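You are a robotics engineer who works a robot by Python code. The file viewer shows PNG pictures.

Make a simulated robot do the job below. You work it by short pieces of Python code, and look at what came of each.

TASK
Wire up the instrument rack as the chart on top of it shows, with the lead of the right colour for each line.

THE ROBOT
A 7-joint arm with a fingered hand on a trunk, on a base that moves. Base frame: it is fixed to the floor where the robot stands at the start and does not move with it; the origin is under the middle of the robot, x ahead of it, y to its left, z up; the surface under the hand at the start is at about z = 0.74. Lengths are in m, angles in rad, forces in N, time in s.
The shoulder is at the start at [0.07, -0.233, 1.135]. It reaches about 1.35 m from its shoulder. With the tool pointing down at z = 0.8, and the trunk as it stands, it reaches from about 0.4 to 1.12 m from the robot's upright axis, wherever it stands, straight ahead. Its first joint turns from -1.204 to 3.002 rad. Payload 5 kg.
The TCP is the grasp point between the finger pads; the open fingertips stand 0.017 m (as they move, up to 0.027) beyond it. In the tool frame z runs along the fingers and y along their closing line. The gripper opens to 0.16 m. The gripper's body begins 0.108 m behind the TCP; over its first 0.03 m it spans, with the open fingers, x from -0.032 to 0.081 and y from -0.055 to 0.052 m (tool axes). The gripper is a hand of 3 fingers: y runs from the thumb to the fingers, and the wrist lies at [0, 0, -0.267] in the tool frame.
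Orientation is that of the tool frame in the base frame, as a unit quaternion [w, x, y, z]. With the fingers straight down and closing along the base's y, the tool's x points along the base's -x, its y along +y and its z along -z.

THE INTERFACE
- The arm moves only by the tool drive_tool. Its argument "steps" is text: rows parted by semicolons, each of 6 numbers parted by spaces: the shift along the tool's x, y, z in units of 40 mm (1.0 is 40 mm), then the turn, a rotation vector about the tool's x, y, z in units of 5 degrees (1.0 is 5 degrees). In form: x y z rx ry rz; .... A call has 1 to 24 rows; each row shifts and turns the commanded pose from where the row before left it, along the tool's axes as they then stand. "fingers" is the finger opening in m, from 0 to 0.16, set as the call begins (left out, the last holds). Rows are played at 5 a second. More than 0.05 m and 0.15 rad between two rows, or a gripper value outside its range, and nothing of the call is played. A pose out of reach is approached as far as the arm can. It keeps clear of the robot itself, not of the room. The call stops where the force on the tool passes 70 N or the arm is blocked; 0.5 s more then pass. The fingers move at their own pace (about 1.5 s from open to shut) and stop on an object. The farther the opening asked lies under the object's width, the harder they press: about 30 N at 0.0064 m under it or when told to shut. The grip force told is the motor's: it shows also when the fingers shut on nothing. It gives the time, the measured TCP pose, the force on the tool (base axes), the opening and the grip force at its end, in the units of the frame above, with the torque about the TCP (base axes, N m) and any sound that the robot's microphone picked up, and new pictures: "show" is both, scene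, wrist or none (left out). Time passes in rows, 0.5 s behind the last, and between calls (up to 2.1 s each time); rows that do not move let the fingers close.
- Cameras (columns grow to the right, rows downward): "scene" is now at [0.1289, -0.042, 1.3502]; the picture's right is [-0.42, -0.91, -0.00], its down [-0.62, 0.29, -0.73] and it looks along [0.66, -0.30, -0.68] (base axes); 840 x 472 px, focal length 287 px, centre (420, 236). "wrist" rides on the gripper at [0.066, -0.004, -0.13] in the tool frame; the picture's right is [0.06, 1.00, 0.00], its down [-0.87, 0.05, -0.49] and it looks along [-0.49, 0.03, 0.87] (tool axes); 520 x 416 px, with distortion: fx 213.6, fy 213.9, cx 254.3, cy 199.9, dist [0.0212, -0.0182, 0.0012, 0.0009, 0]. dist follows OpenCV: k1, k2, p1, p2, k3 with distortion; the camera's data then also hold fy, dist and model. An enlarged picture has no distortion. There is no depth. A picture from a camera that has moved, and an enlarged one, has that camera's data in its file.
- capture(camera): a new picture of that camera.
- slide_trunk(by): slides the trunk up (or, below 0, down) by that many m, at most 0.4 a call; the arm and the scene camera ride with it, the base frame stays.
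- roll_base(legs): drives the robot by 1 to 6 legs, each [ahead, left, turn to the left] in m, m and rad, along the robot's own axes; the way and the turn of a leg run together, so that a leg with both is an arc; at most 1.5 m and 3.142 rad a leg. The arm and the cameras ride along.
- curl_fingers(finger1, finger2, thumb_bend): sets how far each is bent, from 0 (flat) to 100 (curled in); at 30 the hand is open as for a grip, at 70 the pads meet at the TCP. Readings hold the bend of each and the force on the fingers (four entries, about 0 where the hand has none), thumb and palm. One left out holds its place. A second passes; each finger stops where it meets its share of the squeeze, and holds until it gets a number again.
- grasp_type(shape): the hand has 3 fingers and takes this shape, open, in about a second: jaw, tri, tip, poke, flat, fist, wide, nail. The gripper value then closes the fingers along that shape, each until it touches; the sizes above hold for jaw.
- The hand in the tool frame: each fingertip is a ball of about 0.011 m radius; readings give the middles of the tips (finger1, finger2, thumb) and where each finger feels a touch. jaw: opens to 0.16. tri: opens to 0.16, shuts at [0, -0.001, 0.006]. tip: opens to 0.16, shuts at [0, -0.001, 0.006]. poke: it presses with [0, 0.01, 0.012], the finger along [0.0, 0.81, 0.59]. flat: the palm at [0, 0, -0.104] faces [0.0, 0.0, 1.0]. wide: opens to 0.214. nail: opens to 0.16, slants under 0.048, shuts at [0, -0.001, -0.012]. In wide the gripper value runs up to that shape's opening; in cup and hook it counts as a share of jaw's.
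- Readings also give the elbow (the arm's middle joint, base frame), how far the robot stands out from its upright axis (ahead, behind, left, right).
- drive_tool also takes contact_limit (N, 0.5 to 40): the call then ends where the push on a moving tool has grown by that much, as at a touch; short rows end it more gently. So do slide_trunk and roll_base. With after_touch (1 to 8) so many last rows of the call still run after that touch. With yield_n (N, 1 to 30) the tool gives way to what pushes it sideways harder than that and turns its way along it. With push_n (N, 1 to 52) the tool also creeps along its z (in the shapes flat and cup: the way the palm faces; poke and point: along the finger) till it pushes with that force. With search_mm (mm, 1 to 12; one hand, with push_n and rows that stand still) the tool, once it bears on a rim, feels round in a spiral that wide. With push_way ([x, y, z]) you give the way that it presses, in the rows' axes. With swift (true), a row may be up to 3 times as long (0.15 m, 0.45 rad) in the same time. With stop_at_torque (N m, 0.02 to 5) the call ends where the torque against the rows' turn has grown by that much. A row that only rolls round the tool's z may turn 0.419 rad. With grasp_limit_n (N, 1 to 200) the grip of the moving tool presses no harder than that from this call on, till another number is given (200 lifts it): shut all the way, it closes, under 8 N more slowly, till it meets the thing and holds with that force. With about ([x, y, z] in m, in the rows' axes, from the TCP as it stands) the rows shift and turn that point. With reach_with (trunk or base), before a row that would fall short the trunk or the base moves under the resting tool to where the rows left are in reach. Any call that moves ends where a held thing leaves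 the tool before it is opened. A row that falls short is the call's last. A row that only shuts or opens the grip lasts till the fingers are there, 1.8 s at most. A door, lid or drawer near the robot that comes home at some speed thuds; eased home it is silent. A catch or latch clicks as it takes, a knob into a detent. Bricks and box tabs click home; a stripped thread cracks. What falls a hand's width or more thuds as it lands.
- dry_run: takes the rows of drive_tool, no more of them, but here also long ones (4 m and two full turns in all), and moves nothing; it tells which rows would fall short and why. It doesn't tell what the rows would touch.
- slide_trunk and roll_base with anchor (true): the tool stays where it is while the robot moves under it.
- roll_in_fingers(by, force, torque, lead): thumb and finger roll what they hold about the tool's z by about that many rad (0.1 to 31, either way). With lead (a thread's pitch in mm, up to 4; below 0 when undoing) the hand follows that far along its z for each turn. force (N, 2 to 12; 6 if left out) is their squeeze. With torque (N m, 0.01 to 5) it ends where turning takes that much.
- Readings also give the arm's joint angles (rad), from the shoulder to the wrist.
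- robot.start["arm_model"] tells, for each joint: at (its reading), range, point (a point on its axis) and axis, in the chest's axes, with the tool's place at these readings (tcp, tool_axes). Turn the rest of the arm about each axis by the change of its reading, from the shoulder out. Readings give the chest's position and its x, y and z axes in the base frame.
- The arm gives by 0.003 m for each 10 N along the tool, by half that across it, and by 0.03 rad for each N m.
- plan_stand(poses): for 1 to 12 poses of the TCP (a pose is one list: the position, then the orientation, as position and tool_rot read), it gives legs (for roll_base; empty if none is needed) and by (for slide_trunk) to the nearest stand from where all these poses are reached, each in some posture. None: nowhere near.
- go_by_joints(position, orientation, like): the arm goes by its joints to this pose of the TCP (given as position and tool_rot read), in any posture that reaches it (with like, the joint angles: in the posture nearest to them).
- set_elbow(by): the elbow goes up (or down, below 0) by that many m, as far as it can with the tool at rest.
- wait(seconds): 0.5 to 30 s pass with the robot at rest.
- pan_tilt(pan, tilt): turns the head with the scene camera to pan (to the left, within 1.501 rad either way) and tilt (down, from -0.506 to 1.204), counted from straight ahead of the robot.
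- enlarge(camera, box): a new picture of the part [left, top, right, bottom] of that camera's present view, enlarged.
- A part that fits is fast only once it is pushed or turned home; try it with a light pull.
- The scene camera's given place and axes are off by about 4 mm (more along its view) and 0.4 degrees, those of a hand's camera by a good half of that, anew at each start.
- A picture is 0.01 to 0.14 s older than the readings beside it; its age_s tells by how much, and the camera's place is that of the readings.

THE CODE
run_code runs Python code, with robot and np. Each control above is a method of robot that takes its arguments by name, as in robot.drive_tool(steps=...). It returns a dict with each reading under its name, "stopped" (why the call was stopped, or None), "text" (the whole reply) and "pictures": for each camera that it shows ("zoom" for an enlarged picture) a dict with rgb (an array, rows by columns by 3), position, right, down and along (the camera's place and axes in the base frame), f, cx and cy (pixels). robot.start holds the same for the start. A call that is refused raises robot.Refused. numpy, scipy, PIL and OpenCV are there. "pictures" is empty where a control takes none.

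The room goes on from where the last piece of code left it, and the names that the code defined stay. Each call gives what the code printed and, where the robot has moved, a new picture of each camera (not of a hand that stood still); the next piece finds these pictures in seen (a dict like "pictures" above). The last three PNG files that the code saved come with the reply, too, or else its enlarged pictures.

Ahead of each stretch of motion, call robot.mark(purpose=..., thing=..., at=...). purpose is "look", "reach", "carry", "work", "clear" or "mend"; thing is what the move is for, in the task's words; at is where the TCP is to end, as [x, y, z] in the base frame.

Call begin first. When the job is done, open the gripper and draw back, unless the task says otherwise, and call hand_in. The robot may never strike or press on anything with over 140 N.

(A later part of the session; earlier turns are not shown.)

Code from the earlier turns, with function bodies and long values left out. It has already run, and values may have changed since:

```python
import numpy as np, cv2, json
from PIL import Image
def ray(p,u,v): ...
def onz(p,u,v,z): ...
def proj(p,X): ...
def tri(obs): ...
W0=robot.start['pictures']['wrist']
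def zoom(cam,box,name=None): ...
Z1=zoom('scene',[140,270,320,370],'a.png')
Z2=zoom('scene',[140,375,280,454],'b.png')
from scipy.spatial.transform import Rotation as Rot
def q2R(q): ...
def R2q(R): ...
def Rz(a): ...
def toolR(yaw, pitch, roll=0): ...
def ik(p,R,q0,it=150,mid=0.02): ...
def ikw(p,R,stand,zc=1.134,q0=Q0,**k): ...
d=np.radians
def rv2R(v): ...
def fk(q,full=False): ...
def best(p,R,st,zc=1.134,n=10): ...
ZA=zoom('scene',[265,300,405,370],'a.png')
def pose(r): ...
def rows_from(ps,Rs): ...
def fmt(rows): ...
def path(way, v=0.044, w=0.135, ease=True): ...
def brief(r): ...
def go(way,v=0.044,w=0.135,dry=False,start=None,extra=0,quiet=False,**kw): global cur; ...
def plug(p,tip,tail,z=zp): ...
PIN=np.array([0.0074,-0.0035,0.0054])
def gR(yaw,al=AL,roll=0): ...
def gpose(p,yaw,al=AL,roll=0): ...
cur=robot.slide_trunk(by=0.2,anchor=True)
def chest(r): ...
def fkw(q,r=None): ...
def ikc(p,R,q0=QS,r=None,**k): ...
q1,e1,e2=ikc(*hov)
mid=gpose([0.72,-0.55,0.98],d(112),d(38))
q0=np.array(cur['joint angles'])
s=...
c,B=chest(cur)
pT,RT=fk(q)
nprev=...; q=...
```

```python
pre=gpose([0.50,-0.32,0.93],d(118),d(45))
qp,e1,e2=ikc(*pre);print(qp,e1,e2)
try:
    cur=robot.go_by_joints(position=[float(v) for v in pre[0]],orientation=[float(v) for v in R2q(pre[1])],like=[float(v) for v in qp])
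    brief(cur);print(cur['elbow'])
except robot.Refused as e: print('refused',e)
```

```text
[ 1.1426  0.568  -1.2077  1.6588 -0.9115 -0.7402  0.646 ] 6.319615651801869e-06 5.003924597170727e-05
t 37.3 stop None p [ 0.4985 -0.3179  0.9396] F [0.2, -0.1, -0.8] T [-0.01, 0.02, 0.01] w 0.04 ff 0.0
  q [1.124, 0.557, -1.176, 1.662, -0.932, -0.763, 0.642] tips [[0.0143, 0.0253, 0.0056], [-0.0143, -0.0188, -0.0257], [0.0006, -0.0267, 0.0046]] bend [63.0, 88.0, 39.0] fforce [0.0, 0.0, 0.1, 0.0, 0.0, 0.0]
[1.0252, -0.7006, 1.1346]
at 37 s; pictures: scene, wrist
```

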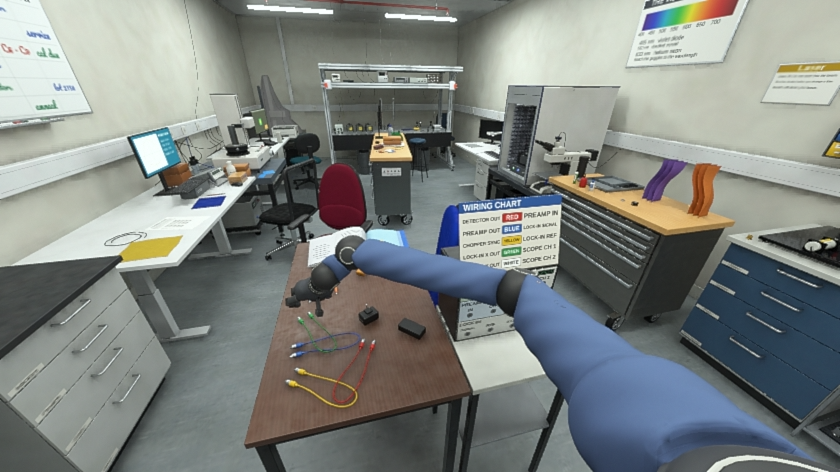

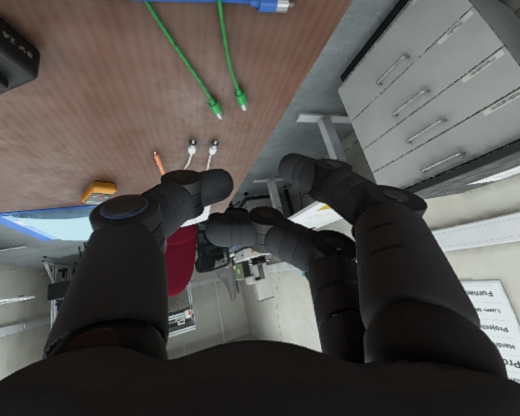

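```python
def zoomat(cam,X,half=None,name=None,flip=False,scale=1):
    p=robot.capture(camera=cam)['pictures'][cam]
    u,v=proj(p,X);H,W=p['rgb'].shape[:2]
    hw=half or W/12;hh=hw*H/W
    u=np.clip(u,hw,W-hw);v=np.clip(v,hh,H-hh)
    z=zoom(cam,[u-hw,v-hh,u+hw,v+hh])
    if name:
        im=z['rgb'][::-1,::-1] if flip else z['rgb']
        im=Image.fromarray(np.ascontiguousarray(im))
        if scale!=1: im=im.resize((im.width*scale,im.height*scale),Image.LANCZOS)
        im.save(name)
    return z
G1w=zoomat('wrist',[0.45,-0.18,0.747],name='a.png',scale=2)
G1s=zoomat('scene',[0.45,-0.18,0.747],name='b.png')
print({a:b for a,b in G1w.items() if a!='rgb'})
```

```text
{'position': array([ 0.5425, -0.4495,  0.9883]), 'right': array([-0.9425, -0.2481,  0.224 ]), 'down': array([0.1319, 0.34  , 0.9311]), 'along': array([-0.3072,  0.9071, -0.2876]), 'f': 1278.9, 'cx': 384.5, 'cy': 750.7, 'age_s': 0.089}
at 37 s; pictures: a.png, b.png
```

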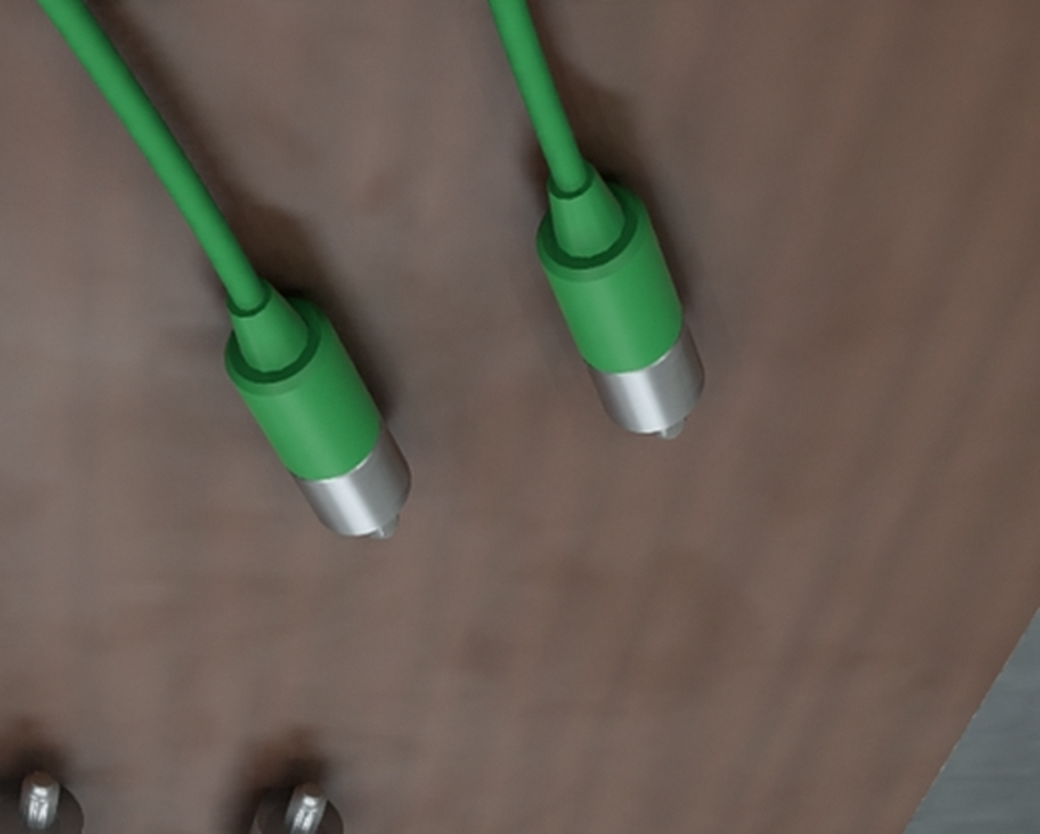

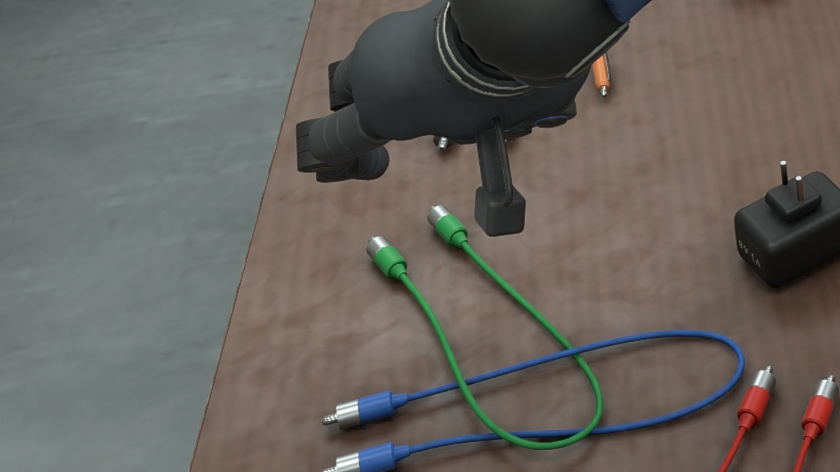

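```python
def intool(p,r=None):
    P,R=pose(r or cur);q=dict(p)
    q['position']=R.T@(p['position']-P)
    for k in('right','down','along'):q[k]=R.T@p[k]
    return q
F1=zoom('wrist',[80,110,260,254]);F2=zoom('wrist',[250,110,430,254])
def draw(p,pts=(),circles=(),lines=(),name='a.png',s=2):
    im=cv2.resize(p['rgb'],None,fx=s,fy=s,interpolation=cv2.INTER_CUBIC)
    f=lambda X:tuple(int(round(16*v)) for v in (proj(p,X)+.5)*s-.5)
    for X in pts: cv2.circle(im,f(X),40,(255,0,255),-1,cv2.LINE_AA,4)
    for X,rad in circles:
        v=np.array(X)-p['position'];dd=np.linalg.norm(v);v/=dd;a=np.cross(v,p['down']);a/=np.linalg.norm(a);b=np.cross(v,a)
        cc=np.array(X)-v*rad*rad/dd;rr=rad*np.sqrt(1-rad*rad/dd/dd)
        cv2.polylines(im,[np.array([f(cc+rr*(a*np.cos(t)+b*np.sin(t))) for t in np.linspace(0,6.283,40)])],False,(255,255,0),1,cv2.LINE_AA,4)
    for L in lines: cv2.polylines(im,[np.array([f(X) for X in L])],False,(255,0,255),1,cv2.LINE_AA,4)
    if name: Image.fromarray(im).save(name)
    return im
for F,n in((F1,'a.png'),(F2,'b.png')):
    Ft=intool(F);Ft['rgb']=(255*(F['rgb']/255.)**0.55).astype(np.uint8)
    draw(Ft,pts=cur['fingertips'],circles=[(t,0.011) for t in cur['fingertips']],name=n)
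print({a:b for a,b in Ft.items() if a!='rgb'})
```

```text
{'position': array([ 0.0664, -0.0024, -0.1312]), 'right': array([ 0.0636,  0.998 , -0.002 ]), 'down': array([-0.8698,  0.0543, -0.4904]), 'along': array([-0.4894,  0.033 ,  0.8714]), 'f': 620.8, 'cx': 12.4, 'cy': 260.5, 'age_s': 0.089}
at 37 s; pictures: a.png, b.png
```

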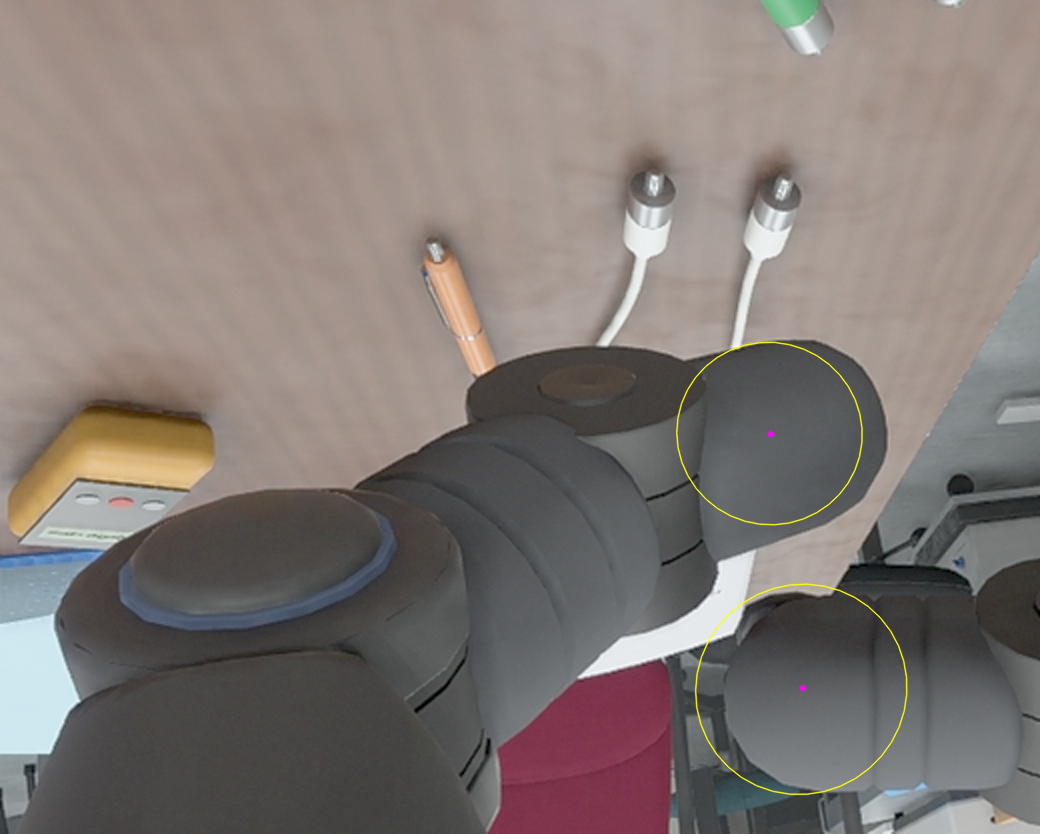

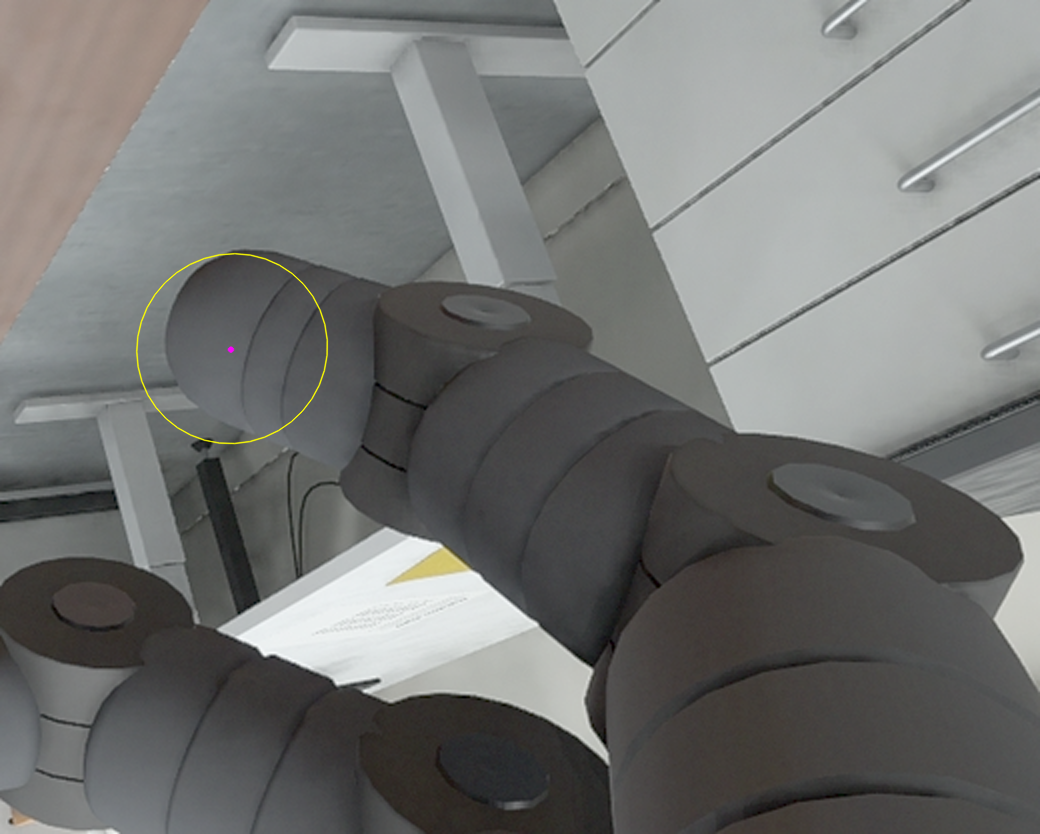

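```python
def onx(p,u,v,x):
    o,dd=ray(p,u,v);return o+dd*(x-o[0])/dd[0]
F1t=intool(F1);F2t=intool(F2)
for F in(F1t,F2t):F['position']=F['position']+[0,-0.003,0]
for n,F,u,v,x in [('T dip',F1t,588,385,.0145),('T pip',F1t,258,575,.018),('A dip',F2t,487,313,.0275),('A pip',F2t,843,495,.033),('B dip',F2t,95,607,-.002),('B pip',F2t,495,772,.001)]:
    print(n,onx(F,u/2,v/2,x))
for i in range(3):
    rr=robot.capture(camera='wrist');print(rr.keys());p=rr['pictures']['wrist'];print(p['position'],p['along'],p['right'])
print(intool(W0,robot.start)['position'],intool(W0,robot.start)['along'],intool(W0,robot.start)['right'])
print(cur['position'],cur['tool_rot'])
print(rr['text'])
```

```text
T dip [ 0.0145 -0.0443 -0.0154]
T pip [ 0.018  -0.0541 -0.0583]
A dip [ 0.0275  0.0427 -0.0152]
A pip [ 0.033   0.0483 -0.0626]
B dip [-0.002   0.0063 -0.0262]
B pip [ 0.001   0.0377 -0.0524]
dict_keys(['stopped', 'text', 'taken', 'pictures'])
[ 0.5425 -0.4495  0.9883] [-0.3072  0.9071 -0.2876] [-0.9425 -0.2481  0.224 ]
dict_keys(['stopped', 'text', 'taken', 'pictures'])
[ 0.5425 -0.4495  0.9883] [-0.3072  0.9071 -0.2876] [-0.9425 -0.2481  0.224 ]
dict_keys(['stopped', 'text', 'taken', 'pictures'])
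[ 0.5425 -0.4495  0.9883] [-0.3072  0.9071 -0.2876] [-0.9425 -0.2481  0.224 ]
[ 0.067  -0.0042 -0.1298] [-0.4912  0.0306  0.8705] [ 0.0621  0.9981 -0.0001]
[0.4985, -0.3179, 0.9396] [-0.131, 0.686, -0.619, -0.359]
taken
at 37 s; pictures: none, as the robot has not moved
```

```python
MP=np.array([0.066,-0.004,-0.130]);MR=np.array([[0.0625,0.998,-0.0005],[-0.869,0.054,-0.4912],[-0.4906,0.0312,0.8708]]).T
U,_,Vt=np.linalg.svd(MR);MR=U@Vt
LOG=[]
def campose(p):
    Rc=np.array([p['right'],p['down'],p['along']]).T;U,_,Vt=np.linalg.svd(Rc);Rc=U@Vt
    R=Rc@MR.T;return p['position']-R@MP,R
def now():
    p=robot.capture(camera='wrist')['pictures']['wrist'];P,R=campose(p)
    LOG.append((np.array(cur['position']),q2R(cur['tool_rot']),P,R));return P,R
AL=d(40)
def gpose(p,yaw,al=None,roll=0):
    R=gR(yaw,AL if al is None else al,roll);return np.array(p,float)-R@PIN,R
print(plug(G1w,(672/2,430/2),(570/2,185/2)),plug(G1w,(385/2,532/2),(249/2,303/2)))
cur=robot.curl_fingers(finger1=64,thumb_bend=64);brief(cur)
```

```text
(array([ 0.4276, -0.1773,  0.747 ]), array([ 0.4497, -0.2183,  0.747 ]), np.float64(118.3), np.float64(0.0466)) (array([ 0.4653, -0.1576,  0.747 ]), array([ 0.4869, -0.1992,  0.747 ]), np.float64(117.4), np.float64(0.0468))
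t 38.3 stop None p [ 0.4986 -0.3179  0.9396] F [0.6, 0.1, 0.6] T [0.0, 0.04, 0.0] w 0.0272 ff 0.1
  q [1.124, 0.557, -1.175, 1.662, -0.934, -0.761, 0.642] tips [[0.0143, 0.0219, 0.0069], [-0.0143, -0.0188, -0.0257], [0.0004, -0.0153, -0.0022]] bend [64.0, 88.0, 65.0] fforce [0.0, 0.0, 0.1, 0.0, 0.0, 0.0]
   ['mean force: [0.07, 0.11, 0.26]']
at 38 s; pictures: scene, wrist
```

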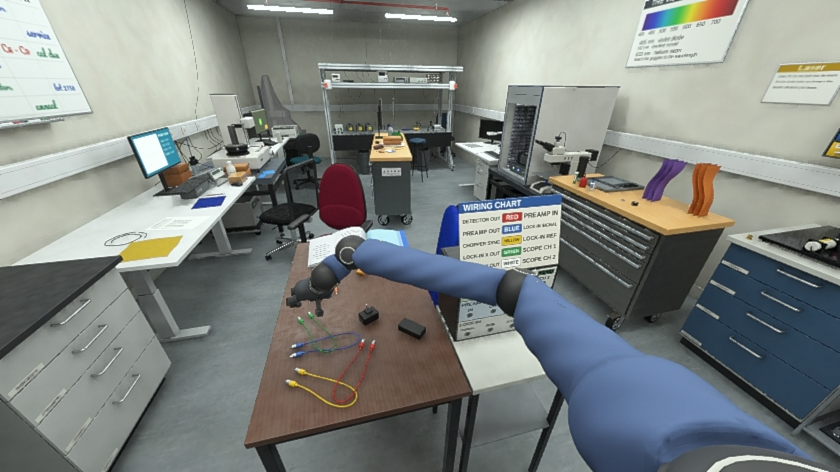

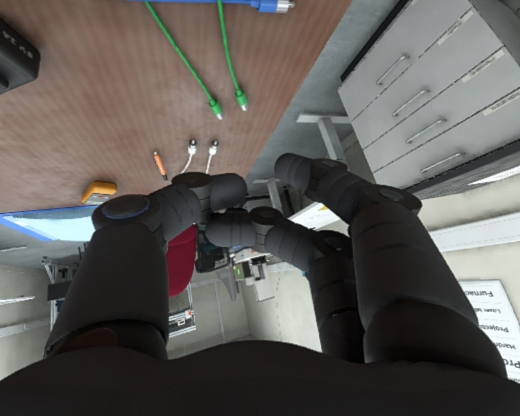

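```python
cur=robot.curl_fingers(finger1=65,thumb_bend=39);brief(cur)
PSI=d(20.6);PIN=np.array([0.0005,-0.0267,0.0048])+0.0197*np.array([np.sin(PSI),np.cos(PSI),0])
def fdir(y):return np.array([np.cos(y),np.sin(y),0])
UP=np.array([0,0,1.])
yaw=d(118);tail=np.array([0.4497,-0.2183,0.747])
hov=gpose(tail+fdir(yaw)*(0.015-0.035)+UP*0.045,yaw)
go([hov],start=now(),v=0.035)
G2w=zoomat('wrist',tail+fdir(yaw)*0.02,half=65,name='a.png',scale=2)
print(now()[0]-hov[0])
```

```text
t 39.5 stop None p [ 0.4987 -0.3179  0.9395] F [0.8, 0.6, 0.4] T [0.0, -0.01, 0.03] w 0.0734 ff 0.1
  q [1.124, 0.557, -1.175, 1.662, -0.934, -0.761, 0.642] tips [[0.0149, 0.0211, 0.0052], [-0.0143, -0.0188, -0.0257], [0.0004, -0.0674, 0.0036]] bend [65.0, 88.0, 35.0] fforce [0.0, 0.0, 0.0, 0.0, 0.0, 0.0]
   ['mean force: [0.26, 0.09, -0.02]']
t 41.2 stop None p [ 0.4531 -0.2318  0.801 ] F [0.3, 0.9, 1.8] T [0.0, -0.01, -0.01] w 0.0707 ff 0.1
  q [1.103, 0.375, -1.271, 1.229, -0.723, -0.614, 0.367] tips [[0.0148, 0.0201, 0.0057], [-0.0143, -0.0188, -0.0257], [0.0004, -0.0638, 0.0022]] bend [65.0, 88.0, 36.0] fforce [0.1, 0.0, 0.1, 0.1, 0.1, 0.0]
   ["joints allow a turn about the tool's z of: [4.014, -4.189]"]
  err [ 0.0006  0.0026 -0.001 ] [0.11 0.02 0.18]
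[ 0.0009  0.0022 -0.0008]
at 41 s; pictures: scene, wrist, a.png
```

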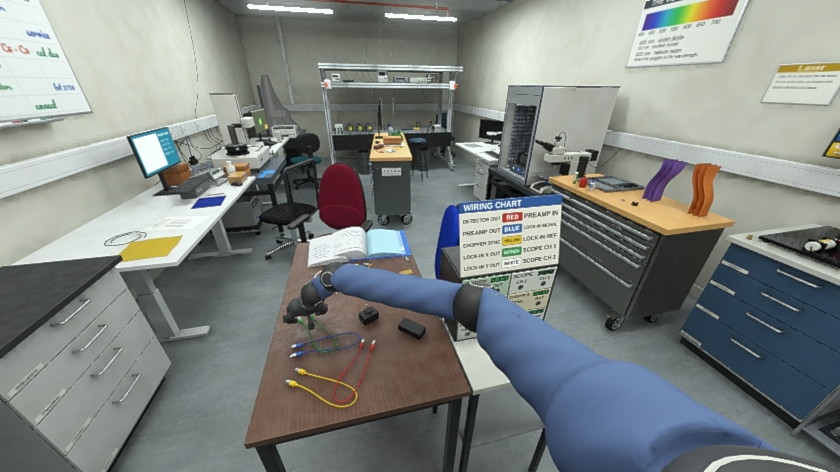

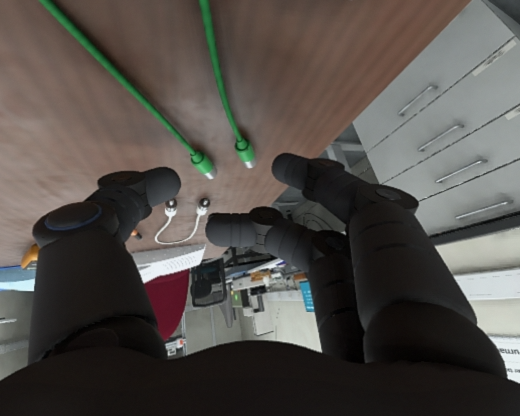

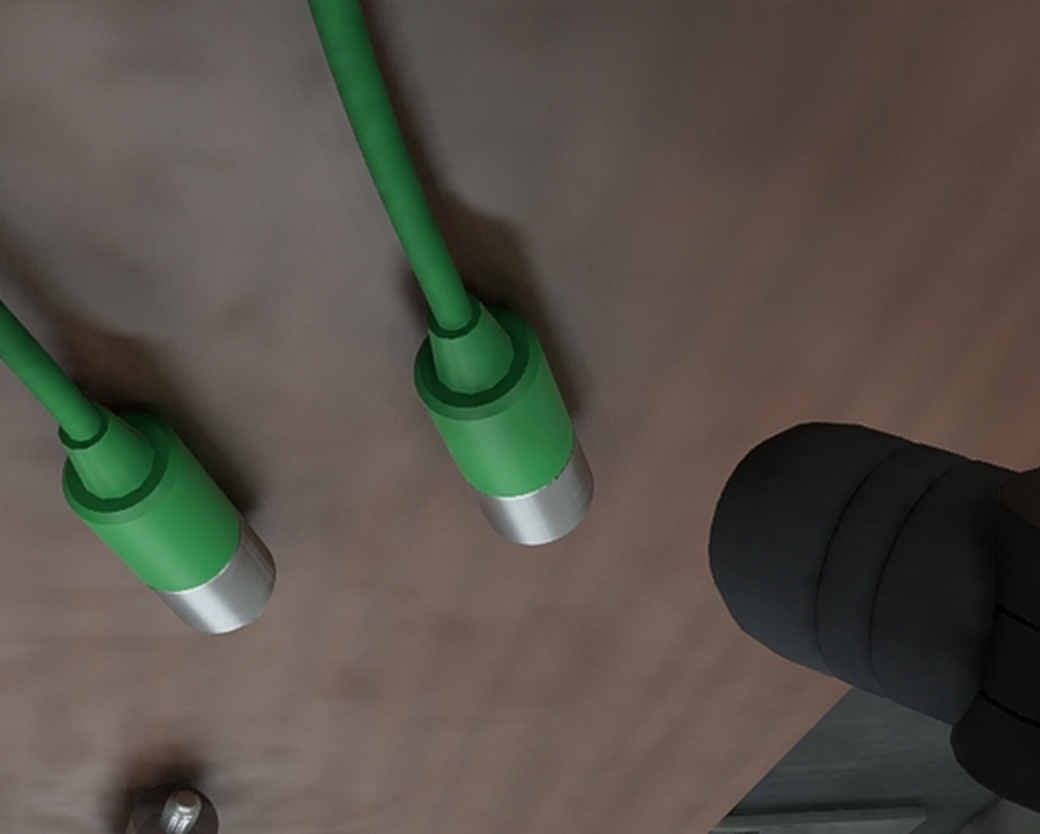

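```python
cur=robot.drive_tool(steps='0 0 0 0 0 0',fingers=0.025);brief(cur)
cur=robot.curl_fingers(finger2=88);brief(cur)
G3w=zoomat('wrist',tail+fdir(yaw)*0.02,half=65,name='a.png',scale=2)
print(now()[0]-hov[0])
print(tri([(G1w,570/2,183/2),(G2w,454/2,316/2)]),tri([(G1w,249/2,300/2),(G2w,83/2,426/2)]))
```

```text
t 43.7 stop None p [ 0.4541 -0.2333  0.8018] F [0.8, -0.6, 1.3] T [-0.01, 0.0, -0.01] w 0.0244 ff 0.1
  q [1.103, 0.375, -1.271, 1.229, -0.723, -0.614, 0.368] tips [[0.0151, 0.0205, 0.0051], [-0.0145, 0.0203, 0.0046], [0.0005, -0.022, 0.0039]] bend [65.0, 65.0, 64.0] fforce [0.0, 0.1, 0.0, 0.0, 0.1, 0.0]
   ['mean force: [-0.05, 0.06, -0.2]', "joints allow a turn about the tool's z of: [4.014, -4.189]"]
t 44.9 stop None p [ 0.4541 -0.2333  0.8018] F [0.2, -0.3, 0.1] T [-0.01, -0.02, 0.01] w 0.0348 ff 0.0
  q [1.103, 0.375, -1.271, 1.229, -0.723, -0.614, 0.368] tips [[0.0147, 0.0216, 0.0055], [-0.0151, -0.0157, -0.0166], [-0.0004, -0.0245, 0.0047]] bend [64.0, 84.0, 63.0] fforce [0.1, 0.0, 0.0, 0.0, 0.0, 0.1]
   ['mean force: [-0.14, -0.02, 0.12]']
[ 0.0004  0.0011 -0.0001]
(array([ 0.4515, -0.221 ,  0.7494]), [array([-3.4, -0.4]), array([4.1, 0.6])]) (array([ 0.4884, -0.2044,  0.7511]), [array([-2.3, -1.7]), array([2.8, 1.9])])
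at 45 s; pictures: scene, wrist, a.png
```

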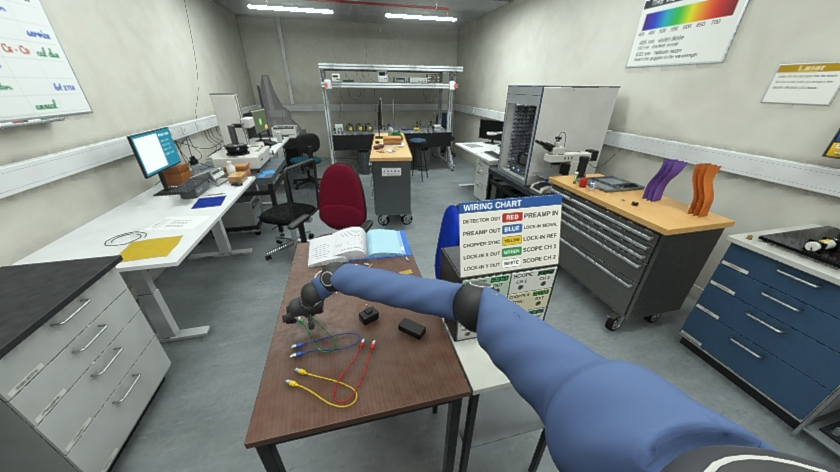

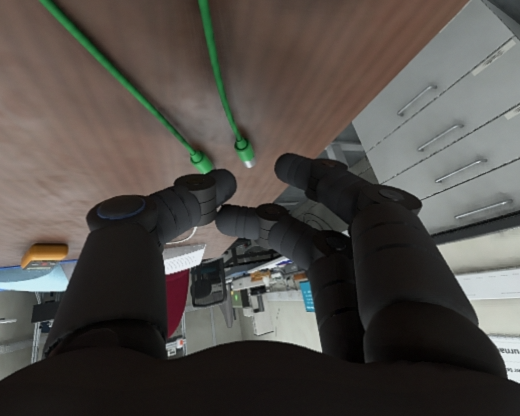

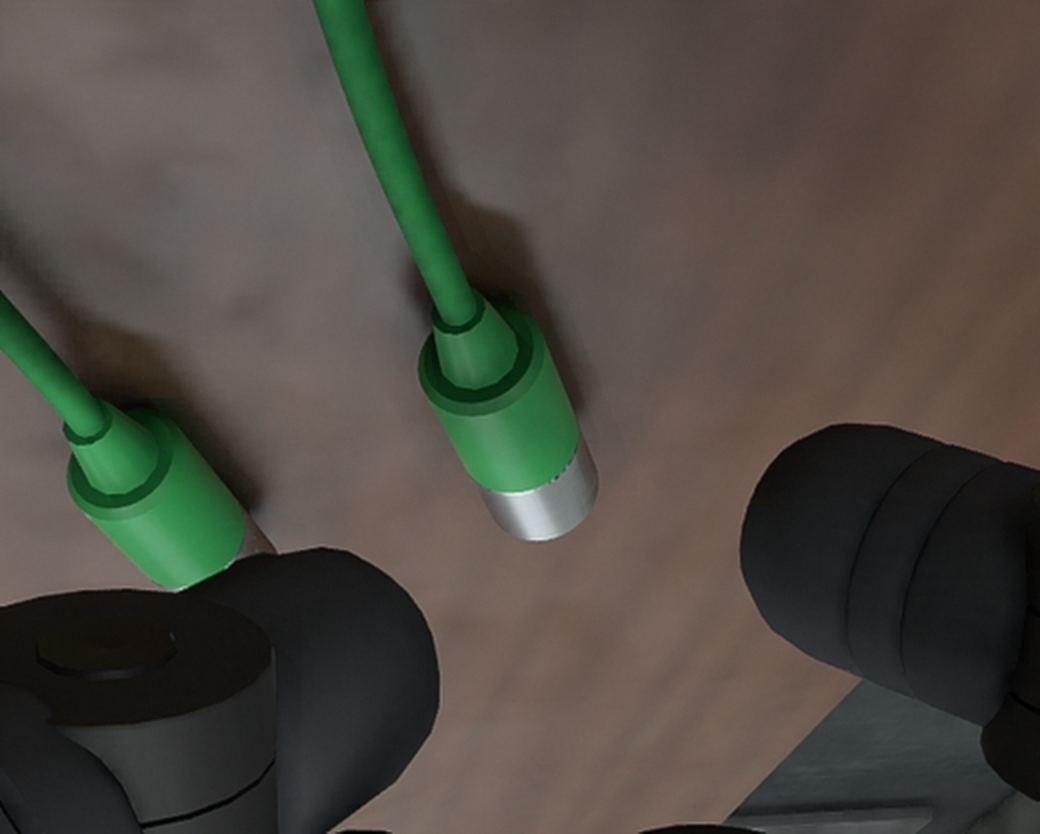

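```python
from scipy.optimize import least_squares
from scipy.ndimage import map_coordinates
def projN(p,X):
    X=np.atleast_2d(X)-p['position'];z=X@p['along']
    return np.stack([p['cx']+p['f']*(X@p['right'])/z,p['cy']+p['f']*(X@p['down'])/z],1)
DIM=dict(r=0.008,s1=0.014,s2=0.031,s3=0.039,rc0=0.0055,rc1=0.003,pin=0.010)
def contour(p,P,a,D=DIM,pin=False):
    # P: centre of the sleeve's front face, a: pointing direction. returns list of (name, 3d points)
    v=p['position']-(P-a*0.016);e1=v-a*(v@a);dist=np.linalg.norm(e1);e1/=dist;e2=np.cross(a,e1)
    r=D['r'];t0=np.arccos(r/dist);C=lambda s,rr,t:P-np.outer(np.atleast_1d(s)*np.ones_like(t),a)+np.atleast_1d(rr)[:,None]*(np.outer(np.cos(t),e1)+np.outer(np.sin(t),e2))
    out=[];s=np.linspace(0.001,D['s2']-0.001,22);o=np.ones(22)
    out.append(('L',C(s,r,t0*o)));out.append(('R',C(s,r,-t0*o)))
    t=np.linspace(-1.3,1.3,18)
    out.append(('mid',C(D['s1'],r,t)));out.append(('front',C(0,r,t)))
    behind=(v@a)<0
    if behind:
        out.append(('rear1',C(D['s2'],r,np.linspace(1.6,2.05,5))));out.append(('rear2',C(D['s2'],r,-np.linspace(1.6,2.05,5))))
        out.append(('tail',C(D['s3'],D['rc1'],np.linspace(-1.5,1.5,8))))
    return out
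def edgesnap(img,pts,R,lab):
    tg=np.gradient(pts,axis=0);tg/=np.linalg.norm(tg,axis=1)[:,None]+1e-9;n=np.stack([-tg[:,1],tg[:,0]],1)
    o=np.arange(-R,R+.01,0.25);X=pts[:,None,:]+o[None,:,None]*n[:,None,:]
    prof=sum(np.stack([map_coordinates(lab[...,c],[X[...,1]+k*tg[:,None,1],X[...,0]+k*tg[:,None,0]],order=1,mode='nearest') for c in range(3)],-1) for k in(-1,0,1))/3
    g=np.linalg.norm(np.gradient(prof,axis=1),axis=2)*4
    i=np.argmax(g*np.exp(-0.5*(o/(R*0.9))**2),axis=1);k=np.arange(len(pts))
    H,W=lab.shape[:2];ins=(pts[:,0]>R)&(pts[:,0]<W-R)&(pts[:,1]>R)&(pts[:,1]<H-R)
    return X[k,i],n,np.clip(g[k,i]/4,0,1)*(i>0)*(i<len(o)-1)*ins
def toLab(p): return cv2.GaussianBlur(cv2.cvtColor(p['rgb'].astype(np.float32)/255,cv2.COLOR_RGB2Lab),(0,0),0.7)
def dirv(y,pt):return np.array([np.cos(y)*np.cos(pt),np.sin(y)*np.cos(pt),np.sin(pt)])
def fitplug(p,P,yaw,pitch=0,z=None,flat=False,D=DIM,occ=None,Rs=(8,5,3,2),skip=(),name=None,prior=None):
    lab=toLab(p);x=np.r_[P,yaw,pitch]
    for R in Rs:
        cs=[c for c in contour(p,x[:3],dirv(*x[3:]),D)];obs=[]
        for n,c in cs:
            pts=projN(p,c);e,nn,w=edgesnap(p['rgb'],pts,R,lab)
            if n in skip:w=w*0
            if occ is not None:w=w*(~occ(c,pts))
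            obs.append((e,nn,w))
        def res(y):
            r=[((projN(p,c)-e)*nn).sum(1)*w for (n,c),(e,nn,w) in zip(contour(p,y[:3],dirv(*y[3:]),D),obs)]
            ex=[(y[2]-z)*3e4] if z is not None else []
            if flat:ex.append(y[4]*2000)
            if prior is not None: ex+=list(prior(y))
            return np.r_[np.concatenate(r),ex]
        s=least_squares(res,x,loss='cauchy',f_scale=max(0.6,R/4),x_scale=[1e-3]*3+[.03]*2);x=s.x
    w=np.concatenate([o[2] for o in obs]);rr=s.fun[:len(w)]
    if name:draw(p,lines=[c for n,c in contour(p,x[:3],dirv(*x[3:]),D)],name=name)
    return x,round(float(np.median(np.abs(rr[w>.3]))),2),int((w>.3).sum()),obs
for G,n in((G1w,'a.png'),(G2w,'b.png')):
    t0=onz(G,*( (285,91.5) if G is G1w else (227,158)),0.748)
    x,m,k,obs=fitplug(G,t0+fdir(yaw)*0.039,yaw,flat=True,name=n);print(x[:3],np.degrees(x[3:]),m,k)
print(proj(G2w,x[:3]),proj(G3w,x[:3]),G2w['cx'],G3w['cx'],G2w['cy'],G3w['cy'])
```

```text
[ 0.4196 -0.1551  0.7192] [117.5345  -0.0016] 0.21 94
[ 0.4266 -0.1646  0.7339] [117.3109  -0.0013] 0.19 94
[268.4337 246.2091] [269.0398 247.4069] 285.3 289.4 399.8 399.8
at 45 s; pictures: a.png, b.png
```

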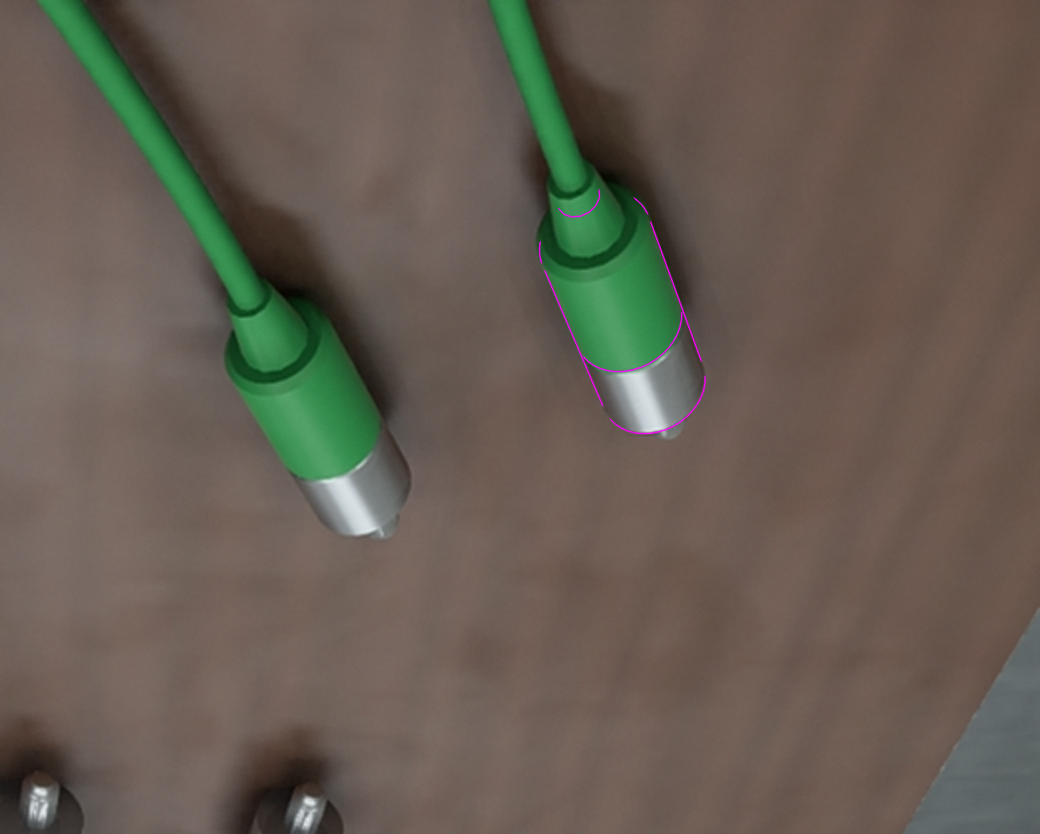

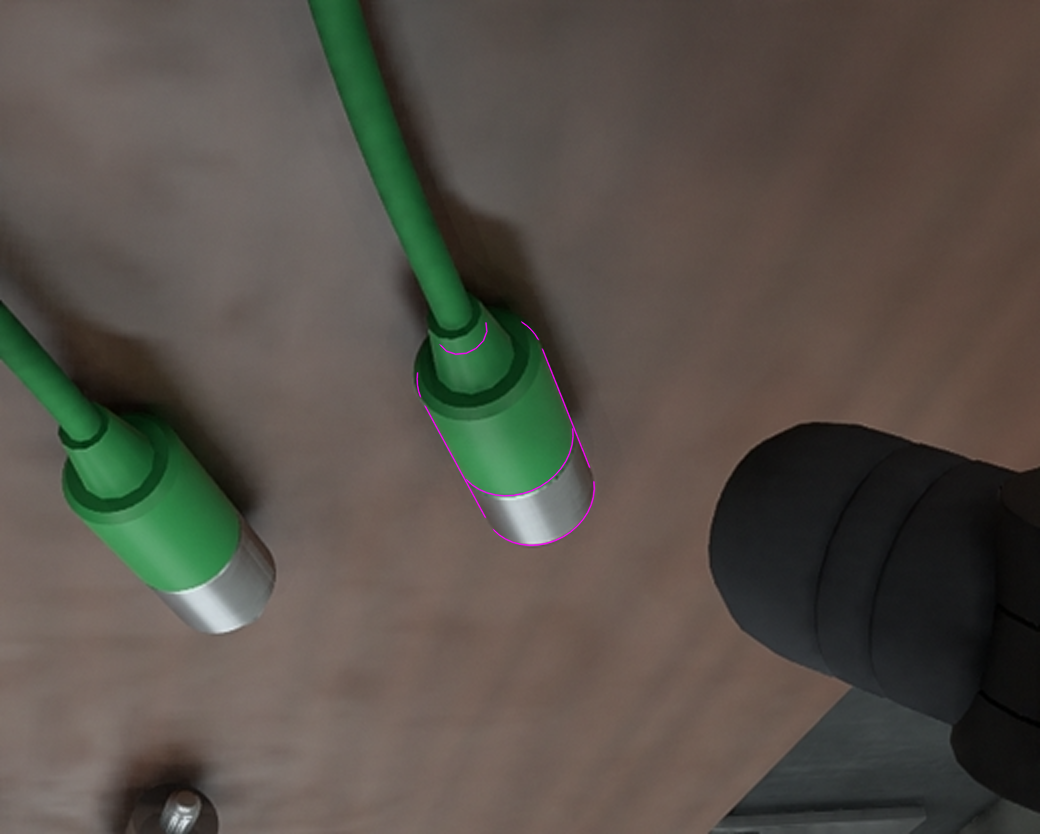

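```python
D0=dict(r=0.0073,s1=0.0128,s2=0.030,s3=0.0385,rc0=0.005,rc1=0.003,pin=0.010)
views=[(G1w,(285,91.5),118),(G2w,(227,158),118),(G3w,(229,156),118),(G1w,(124.5,150),117.5),(G2w,(41.5,213),117.5),(ZA,(166,76),183),(ZA,(166,29),183),(ZA,(112,257),147),(Z1,(488,378),183),(Z1,(530,296),183),(Z2,(464,178),118),(Z2,(310,230),118)]
D=dict(D0);zc=0.747
for it in range(3):
    X=[];O=[]
    for p,t,y in views:
        t0=onz(p,*t,zc);x,m,k,obs=fitplug(p,t0+fdir(d(y))*D['s3'],d(y),z=zc,flat=True,D=D,Rs=(5,3,2));X.append(x[[0,1,3]]);O.append(obs)
    keys_=['r','s1','s2','s3','rc1']
    def res(y):
        DD=dict(D);DD.update(zip(keys_,y[:5]));out=[]
        for i,(p,t,_) in enumerate(views):
            a=y[6+3*i:9+3*i]
            out+=[((projN(p,c)-e)*nn).sum(1)*w for (n,c),(e,nn,w) in zip(contour(p,np.r_[a[:2],y[5]],dirv(a[2],0),DD),O[i])]
        return np.concatenate(out)
    s=least_squares(res,np.r_[[D[k] for k in keys_],zc,np.ravel(X)],loss='cauchy',f_scale=.6,x_scale='jac',max_nfev=25)
    D.update(zip(keys_,s.x[:5]));zc=s.x[5];print({k:round(v*1000,2) for k,v in D.items()},zc)
print(s.x[6:].reshape(-1,3)*[1,1,57.3])
ims=[]
for i in (1,5,8,10):
    p=views[i][0];a=s.x[6+3*i:9+3*i];P=np.r_[a[:2],zc];A=dirv(a[2],0)
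    im=draw(p,pts=[P+A*0.010],lines=[c for n,c in contour(p,P,A,D)],name=None,s=3);u,v=(projN(p,P-A*.015)[0]*3).astype(int)
    ims.append(np.pad(im,((300,300),(300,300),(0,0)))[v+50:v+550,u+50:u+550])
Image.fromarray(np.vstack([np.hstack(ims[:2]),np.hstack(ims[2:])])).save('a.png')
```

```text
Traceback (most recent call last):
  File "code32", line 16, in <module>
    s=least_squares(res,np.r_[[D[k] for k in keys_],zc,np.ravel(X)],loss='cauchy',f_scale=.6,x_scale='jac',max_nfev=25)
ValueError: could not broadcast input array from shape (1086,) into shape (1104,)
at 45 s; pictures: none, as the robot has not moved
```

```python
def contour(p,P,a,D=None):
    D=D or DIM
    v=p['position']-(P-a*0.016);e1=v-a*(v@a);dist=np.linalg.norm(e1);e1/=dist;e2=np.cross(a,e1)
    r=D['r'];t0=np.arccos(min(r/dist,.9));C=lambda s,rr,t:P-np.outer(np.atleast_1d(s)*np.ones_like(t),a)+rr*(np.outer(np.cos(t),e1)+np.outer(np.sin(t),e2))
    s=np.linspace(0.001,D['s2']-0.001,22);o=np.ones(22);t=np.linspace(-1,1,18)*min(1.3,t0)
    return [('L',C(s,r,t0*o)),('R',C(s,r,-t0*o)),('mid',C(D['s1'],r,t)),('front',C(0,r,t)),
            ('rear1',C(D['s2'],r,np.linspace(1.6,2.05,5))),('rear2',C(D['s2'],r,-np.linspace(1.6,2.05,5))),('tail',C(D['s3'],D['rc1'],np.linspace(-1.5,1.5,8)))]
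def fitplug(p,P,yaw,pitch=0,z=None,flat=False,D=None,occ=None,Rs=(8,5,3,2),skip=(),name=None,prior=None):
    D=D or DIM;lab=toLab(p);x=np.r_[P,yaw,pitch]
    v=p['position']-P
    if v@dirv(yaw,pitch)>-0.3*np.linalg.norm(v):skip=tuple(skip)+('rear1','rear2','tail')
    for R in Rs:
        cs=contour(p,x[:3],dirv(*x[3:]),D);obs=[]
        for n,c in cs:
            pts=projN(p,c);e,nn,w=edgesnap(p['rgb'],pts,R,lab)
            if n in skip:w=w*0
            if occ is not None:w=w*(~occ(c,pts))
            obs.append((e,nn,w))
        def res(y):
            r=[((projN(p,c)-e)*nn).sum(1)*w for (n,c),(e,nn,w) in zip(contour(p,y[:3],dirv(*y[3:]),D),obs)]
            ex=[(y[2]-z)*3e4] if z is not None else []
            if flat:ex.append(y[4]*2000)
            if prior is not None: ex+=list(prior(y))
            r=np.concatenate(r);fs=max(0.6,R/4)
            return np.r_[np.sign(r)*fs*np.sqrt(np.log1p((r/fs)**2)),ex]
        s=least_squares(res,x,x_scale=[1e-3]*3+[.03]*2,max_nfev=30);x=s.x
    w=np.concatenate([o[2] for o in obs]);rr=s.fun[:len(w)]
    if name:draw(p,lines=[c for n,c in contour(p,x[:3],dirv(*x[3:]),D)],name=name)
    return x,round(float(np.median(np.abs(rr[w>.3]))),2),int((w>.3).sum()),obs
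D=dict(D0);zc=0.747
for it in range(3):
    X=[];O=[]
    for p,t,y in views:
        t0=onz(p,*t,zc);x,m,k,obs=fitplug(p,t0+fdir(d(y))*D['s3'],d(y),z=zc,flat=True,D=D,Rs=(5,3,2));X.append(x[[0,1,3]]);O.append(obs)
    def res(y):
        DD=dict(D);DD.update(zip(keys_,y[:5]));out=[]
        for i,(p,t,_) in enumerate(views):
            a=y[6+3*i:9+3*i]
            out+=[((projN(p,c)-e)*nn).sum(1)*w for (n,c),(e,nn,w) in zip(contour(p,np.r_[a[:2],y[5]],dirv(a[2],0),DD),O[i])]
        return np.concatenate(out)
    s=least_squares(res,np.r_[[D[k] for k in keys_],zc,np.ravel(X)],loss='cauchy',f_scale=.6,x_scale='jac',max_nfev=25)
    D.update(zip(keys_,s.x[:5]));zc=s.x[5];print({k:round(v*1000,2) for k,v in D.items()},zc)
print(s.x[6:].reshape(-1,3)*[1,1,57.3])
ims=[]
for i in (1,5,8,10):
    p=views[i][0];a=s.x[6+3*i:9+3*i];P=np.r_[a[:2],zc];A=dirv(a[2],0)
    im=draw(p,pts=[P+A*0.010],lines=[c for n,c in contour(p,P,A,D)],name=None,s=3);u,v=(projN(p,P-A*.015)[0]*3).astype(int)
    ims.append(np.pad(im,((300,300),(300,300),(0,0)))[v+50:v+550,u+50:u+550])
Image.fromarray(np.vstack([np.hstack(ims[:2]),np.hstack(ims[2:])])).save('a.png')
```

```text
{'r': np.float64(7.24), 's1': np.float64(12.28), 's2': np.float64(29.33), 's3': np.float64(38.45), 'rc0': 5.0, 'rc1': np.float64(3.06), 'pin': 10.0} 0.7462316623001191
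{'r': np.float64(7.22), 's1': np.float64(12.1), 's2': np.float64(29.09), 's3': np.float64(38.31), 'rc0': 5.0, 'rc1': np.float64(3.03), 'pin': 10.0} 0.7461152237213565
{'r': np.float64(7.21), 's1': np.float64(12.03), 's2': np.float64(28.98), 's3': np.float64(38.24), 'rc0': 5.0, 'rc1': np.float64(3.01), 'pin': 10.0} 0.7460994975017513
[[  0.432   -0.1848 117.5551]
 [  0.4337  -0.1836 117.3562]
 [  0.4334  -0.1849 117.3906]
 [  0.4695  -0.1655 117.2256]
 [  0.4713  -0.1643 117.1123]
 [  0.415   -0.3616 184.9154]
 [  0.412   -0.3214 185.8507]
 [  0.4072  -0.4611 145.8096]
 [  0.431   -0.3288 183.7454]
 [  0.4338  -0.369  183.2247]
 [  0.4456  -0.1855 117.4575]
 [  0.4838  -0.1662 117.2277]]
at 45 s; pictures: a.png
```

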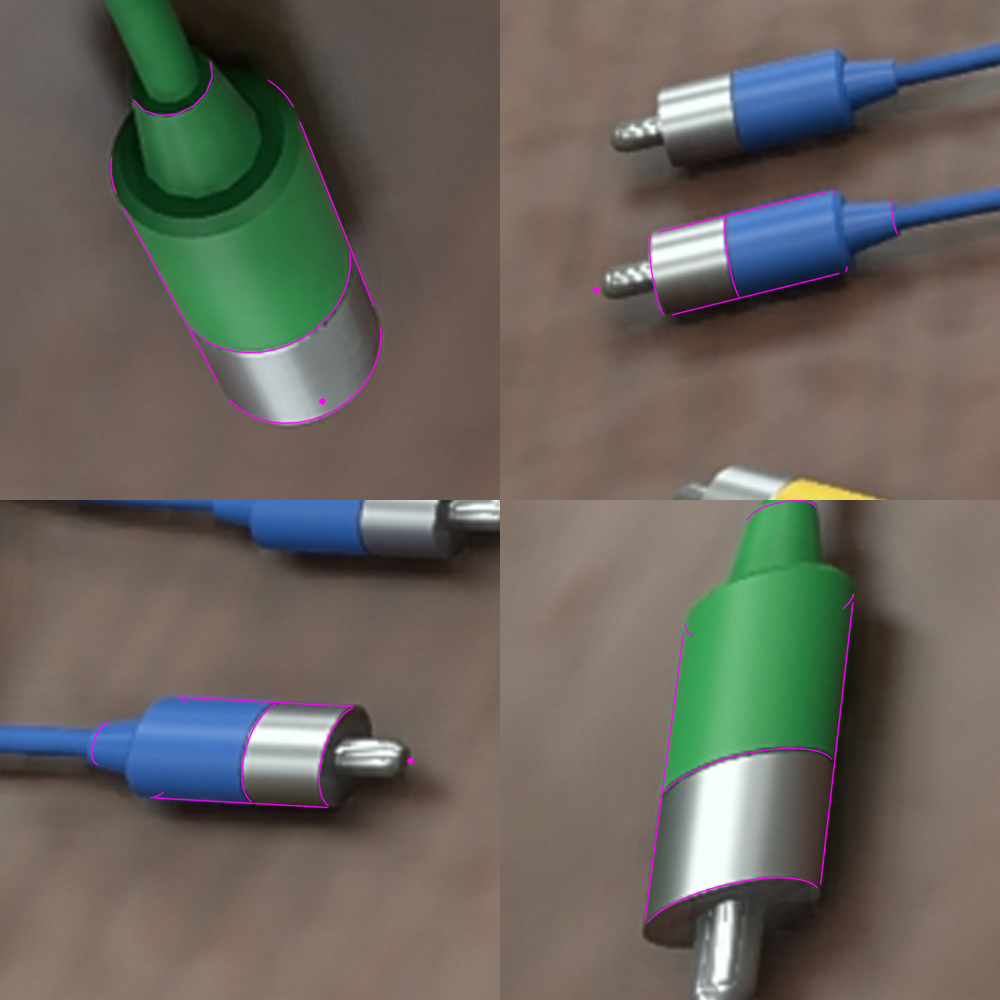

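```python
DIM=dict(r=0.0072,s1=0.012,s2=0.029,s3=0.0381,rc0=0.005,rc1=0.003,pin=0.009)
def tframe(p):
    P,R=campose(p);q=dict(p);q['position']=R.T@(p['position']-P)
    for k in('right','down','along'):q[k]=R.T@p[k]
    return q
Gt=tframe(G3w)
def sph(p,px,r,c0):
    def res(c):
        out=[]
        for u,v in px:
            o,dd=ray(p,u/2,v/2);w=c-o;out.append(np.linalg.norm(w-dd*(w@dd))-r)
        return np.r_[out,0.3*((c-c0)@ray(p,*projN(p,c0)[0])[1])]*1000
    s=least_squares(res,c0);return s.x,s.fun.round(2)
for r_ in(0.012,0.0125):print('T',sph(Gt,[(325,547),(365,558),(400,585),(430,635),(440,682),(432,735),(405,778)],r_,np.array([0.0002,-0.0243,0.0047])))
for r_ in(0.011,0.0105):print('A',sph(Gt,[(860,423),(810,432),(770,465),(745,512),(741,550),(752,592),(778,628)],r_,np.array([0.0147,0.0216,0.0055])))
for a,b,c_,e in LOG:print(b.T@(c_-a),np.degrees(Rot.from_matrix(b.T@e).as_rotvec()))
```

```text
T (array([ 0.0002, -0.0239,  0.0047]), array([-0.05,  0.17,  0.05, -0.15, -0.08,  0.07,  0.08, -0.02]))
T (array([-0.    , -0.0245,  0.0047]), array([-0.23,  0.12,  0.11, -0.04,  0.  ,  0.04, -0.11,  0.03]))
A (array([0.0154, 0.0242, 0.0058]), array([-0.65,  0.05,  0.2 ,  0.29,  0.18, -0.14, -0.55,  0.13]))
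A (array([0.0156, 0.0236, 0.0058]), array([-0.44,  0.07,  0.1 ,  0.17,  0.11, -0.1 , -0.34,  0.1 ]))
[ 0.0005  0.0019 -0.0011] [-0.0901  0.1268 -0.0371]
[ 0.0002 -0.0001 -0.0005] [ 0.0282 -0.1541  0.0418]
[-0.      0.0012  0.0003] [0.1342 0.0274 0.181 ]
at 45 s; pictures: none, as the robot has not moved
```

```python
PSI=d(23.0);TT=np.array([0.0002,-0.0241,0.0047]);PIN=TT+0.0186*np.array([np.sin(PSI),np.cos(PSI),0])
def ldir(y):return np.array([-np.sin(y),np.cos(y),0])
def pinch(PR):return PR[0]+PR[1]@PIN
x,m,k,_=fitplug(G3w,np.array([0.4334,-0.1849,0.746]),d(117.4),flat=True);print(x[:3],np.degrees(x[3:]),m,k)
x,m,k,_=fitplug(G3w,np.array([0.4334,-0.1849,0.746]),d(117.4),z=0.7462,flat=True);print(x[:3],np.degrees(x[3:]),m,k)
yaw=x[3];tgt=x[:3]-fdir(yaw)*0.022+UP*0.0048-ldir(yaw)*0.0015
st=campose(G3w)
go([gpose(tgt-fdir(yaw)*0.012+UP*0.010,yaw),gpose(tgt-fdir(yaw)*0.001+UP*0.003,yaw)],start=st,v=0.012)
G4w=zoomat('wrist',x[:3]-fdir(yaw)*0.02,half=65)
x4,m,k,_=fitplug(G4w,x[:3],yaw,flat=True,name='a.png');print(x4[:3],np.degrees(x4[3:]),m,k)
v=pinch(campose(G4w))-x4[:3];print('pinch rel plug front f,l,u',v@fdir(x4[3]),v@ldir(x4[3]),v[2])
```

```text
[ 0.4336 -0.1851  0.7463] [117.3426   0.001 ] 0.01 97
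[ 0.4335 -0.185   0.7462] [117.3506   0.0014] 0.03 97
t 46.6 stop None p [ 0.4416 -0.2029  0.7655] F [-0.5, -0.1, 1.1] T [0.01, 0.01, 0.03] w 0.0345 ff 0.1
  q [1.093, 0.304, -1.278, 1.073, -0.654, -0.576, 0.326] tips [[0.0147, 0.0216, 0.0055], [-0.0145, -0.0189, -0.0252], [-0.0004, -0.0245, 0.0047]] bend [64.0, 88.0, 39.0] fforce [0.0, 0.0, 0.0, 0.0, 0.1, 0.0]
   ["joints allow a turn about the tool's z of: [3.84, -4.363]"]
  err [ 0.0013 -0.0004  0.0017] [ 0.13 -0.4  -0.02]
[ 0.4349 -0.1844  0.7475] [116.9827   0.0019] 0.14 96
pinch rel plug front f,l,u -0.024123296425868867 -0.0020675490665993963 0.008329562413027625
at 47 s; pictures: scene, wrist, a.png
```

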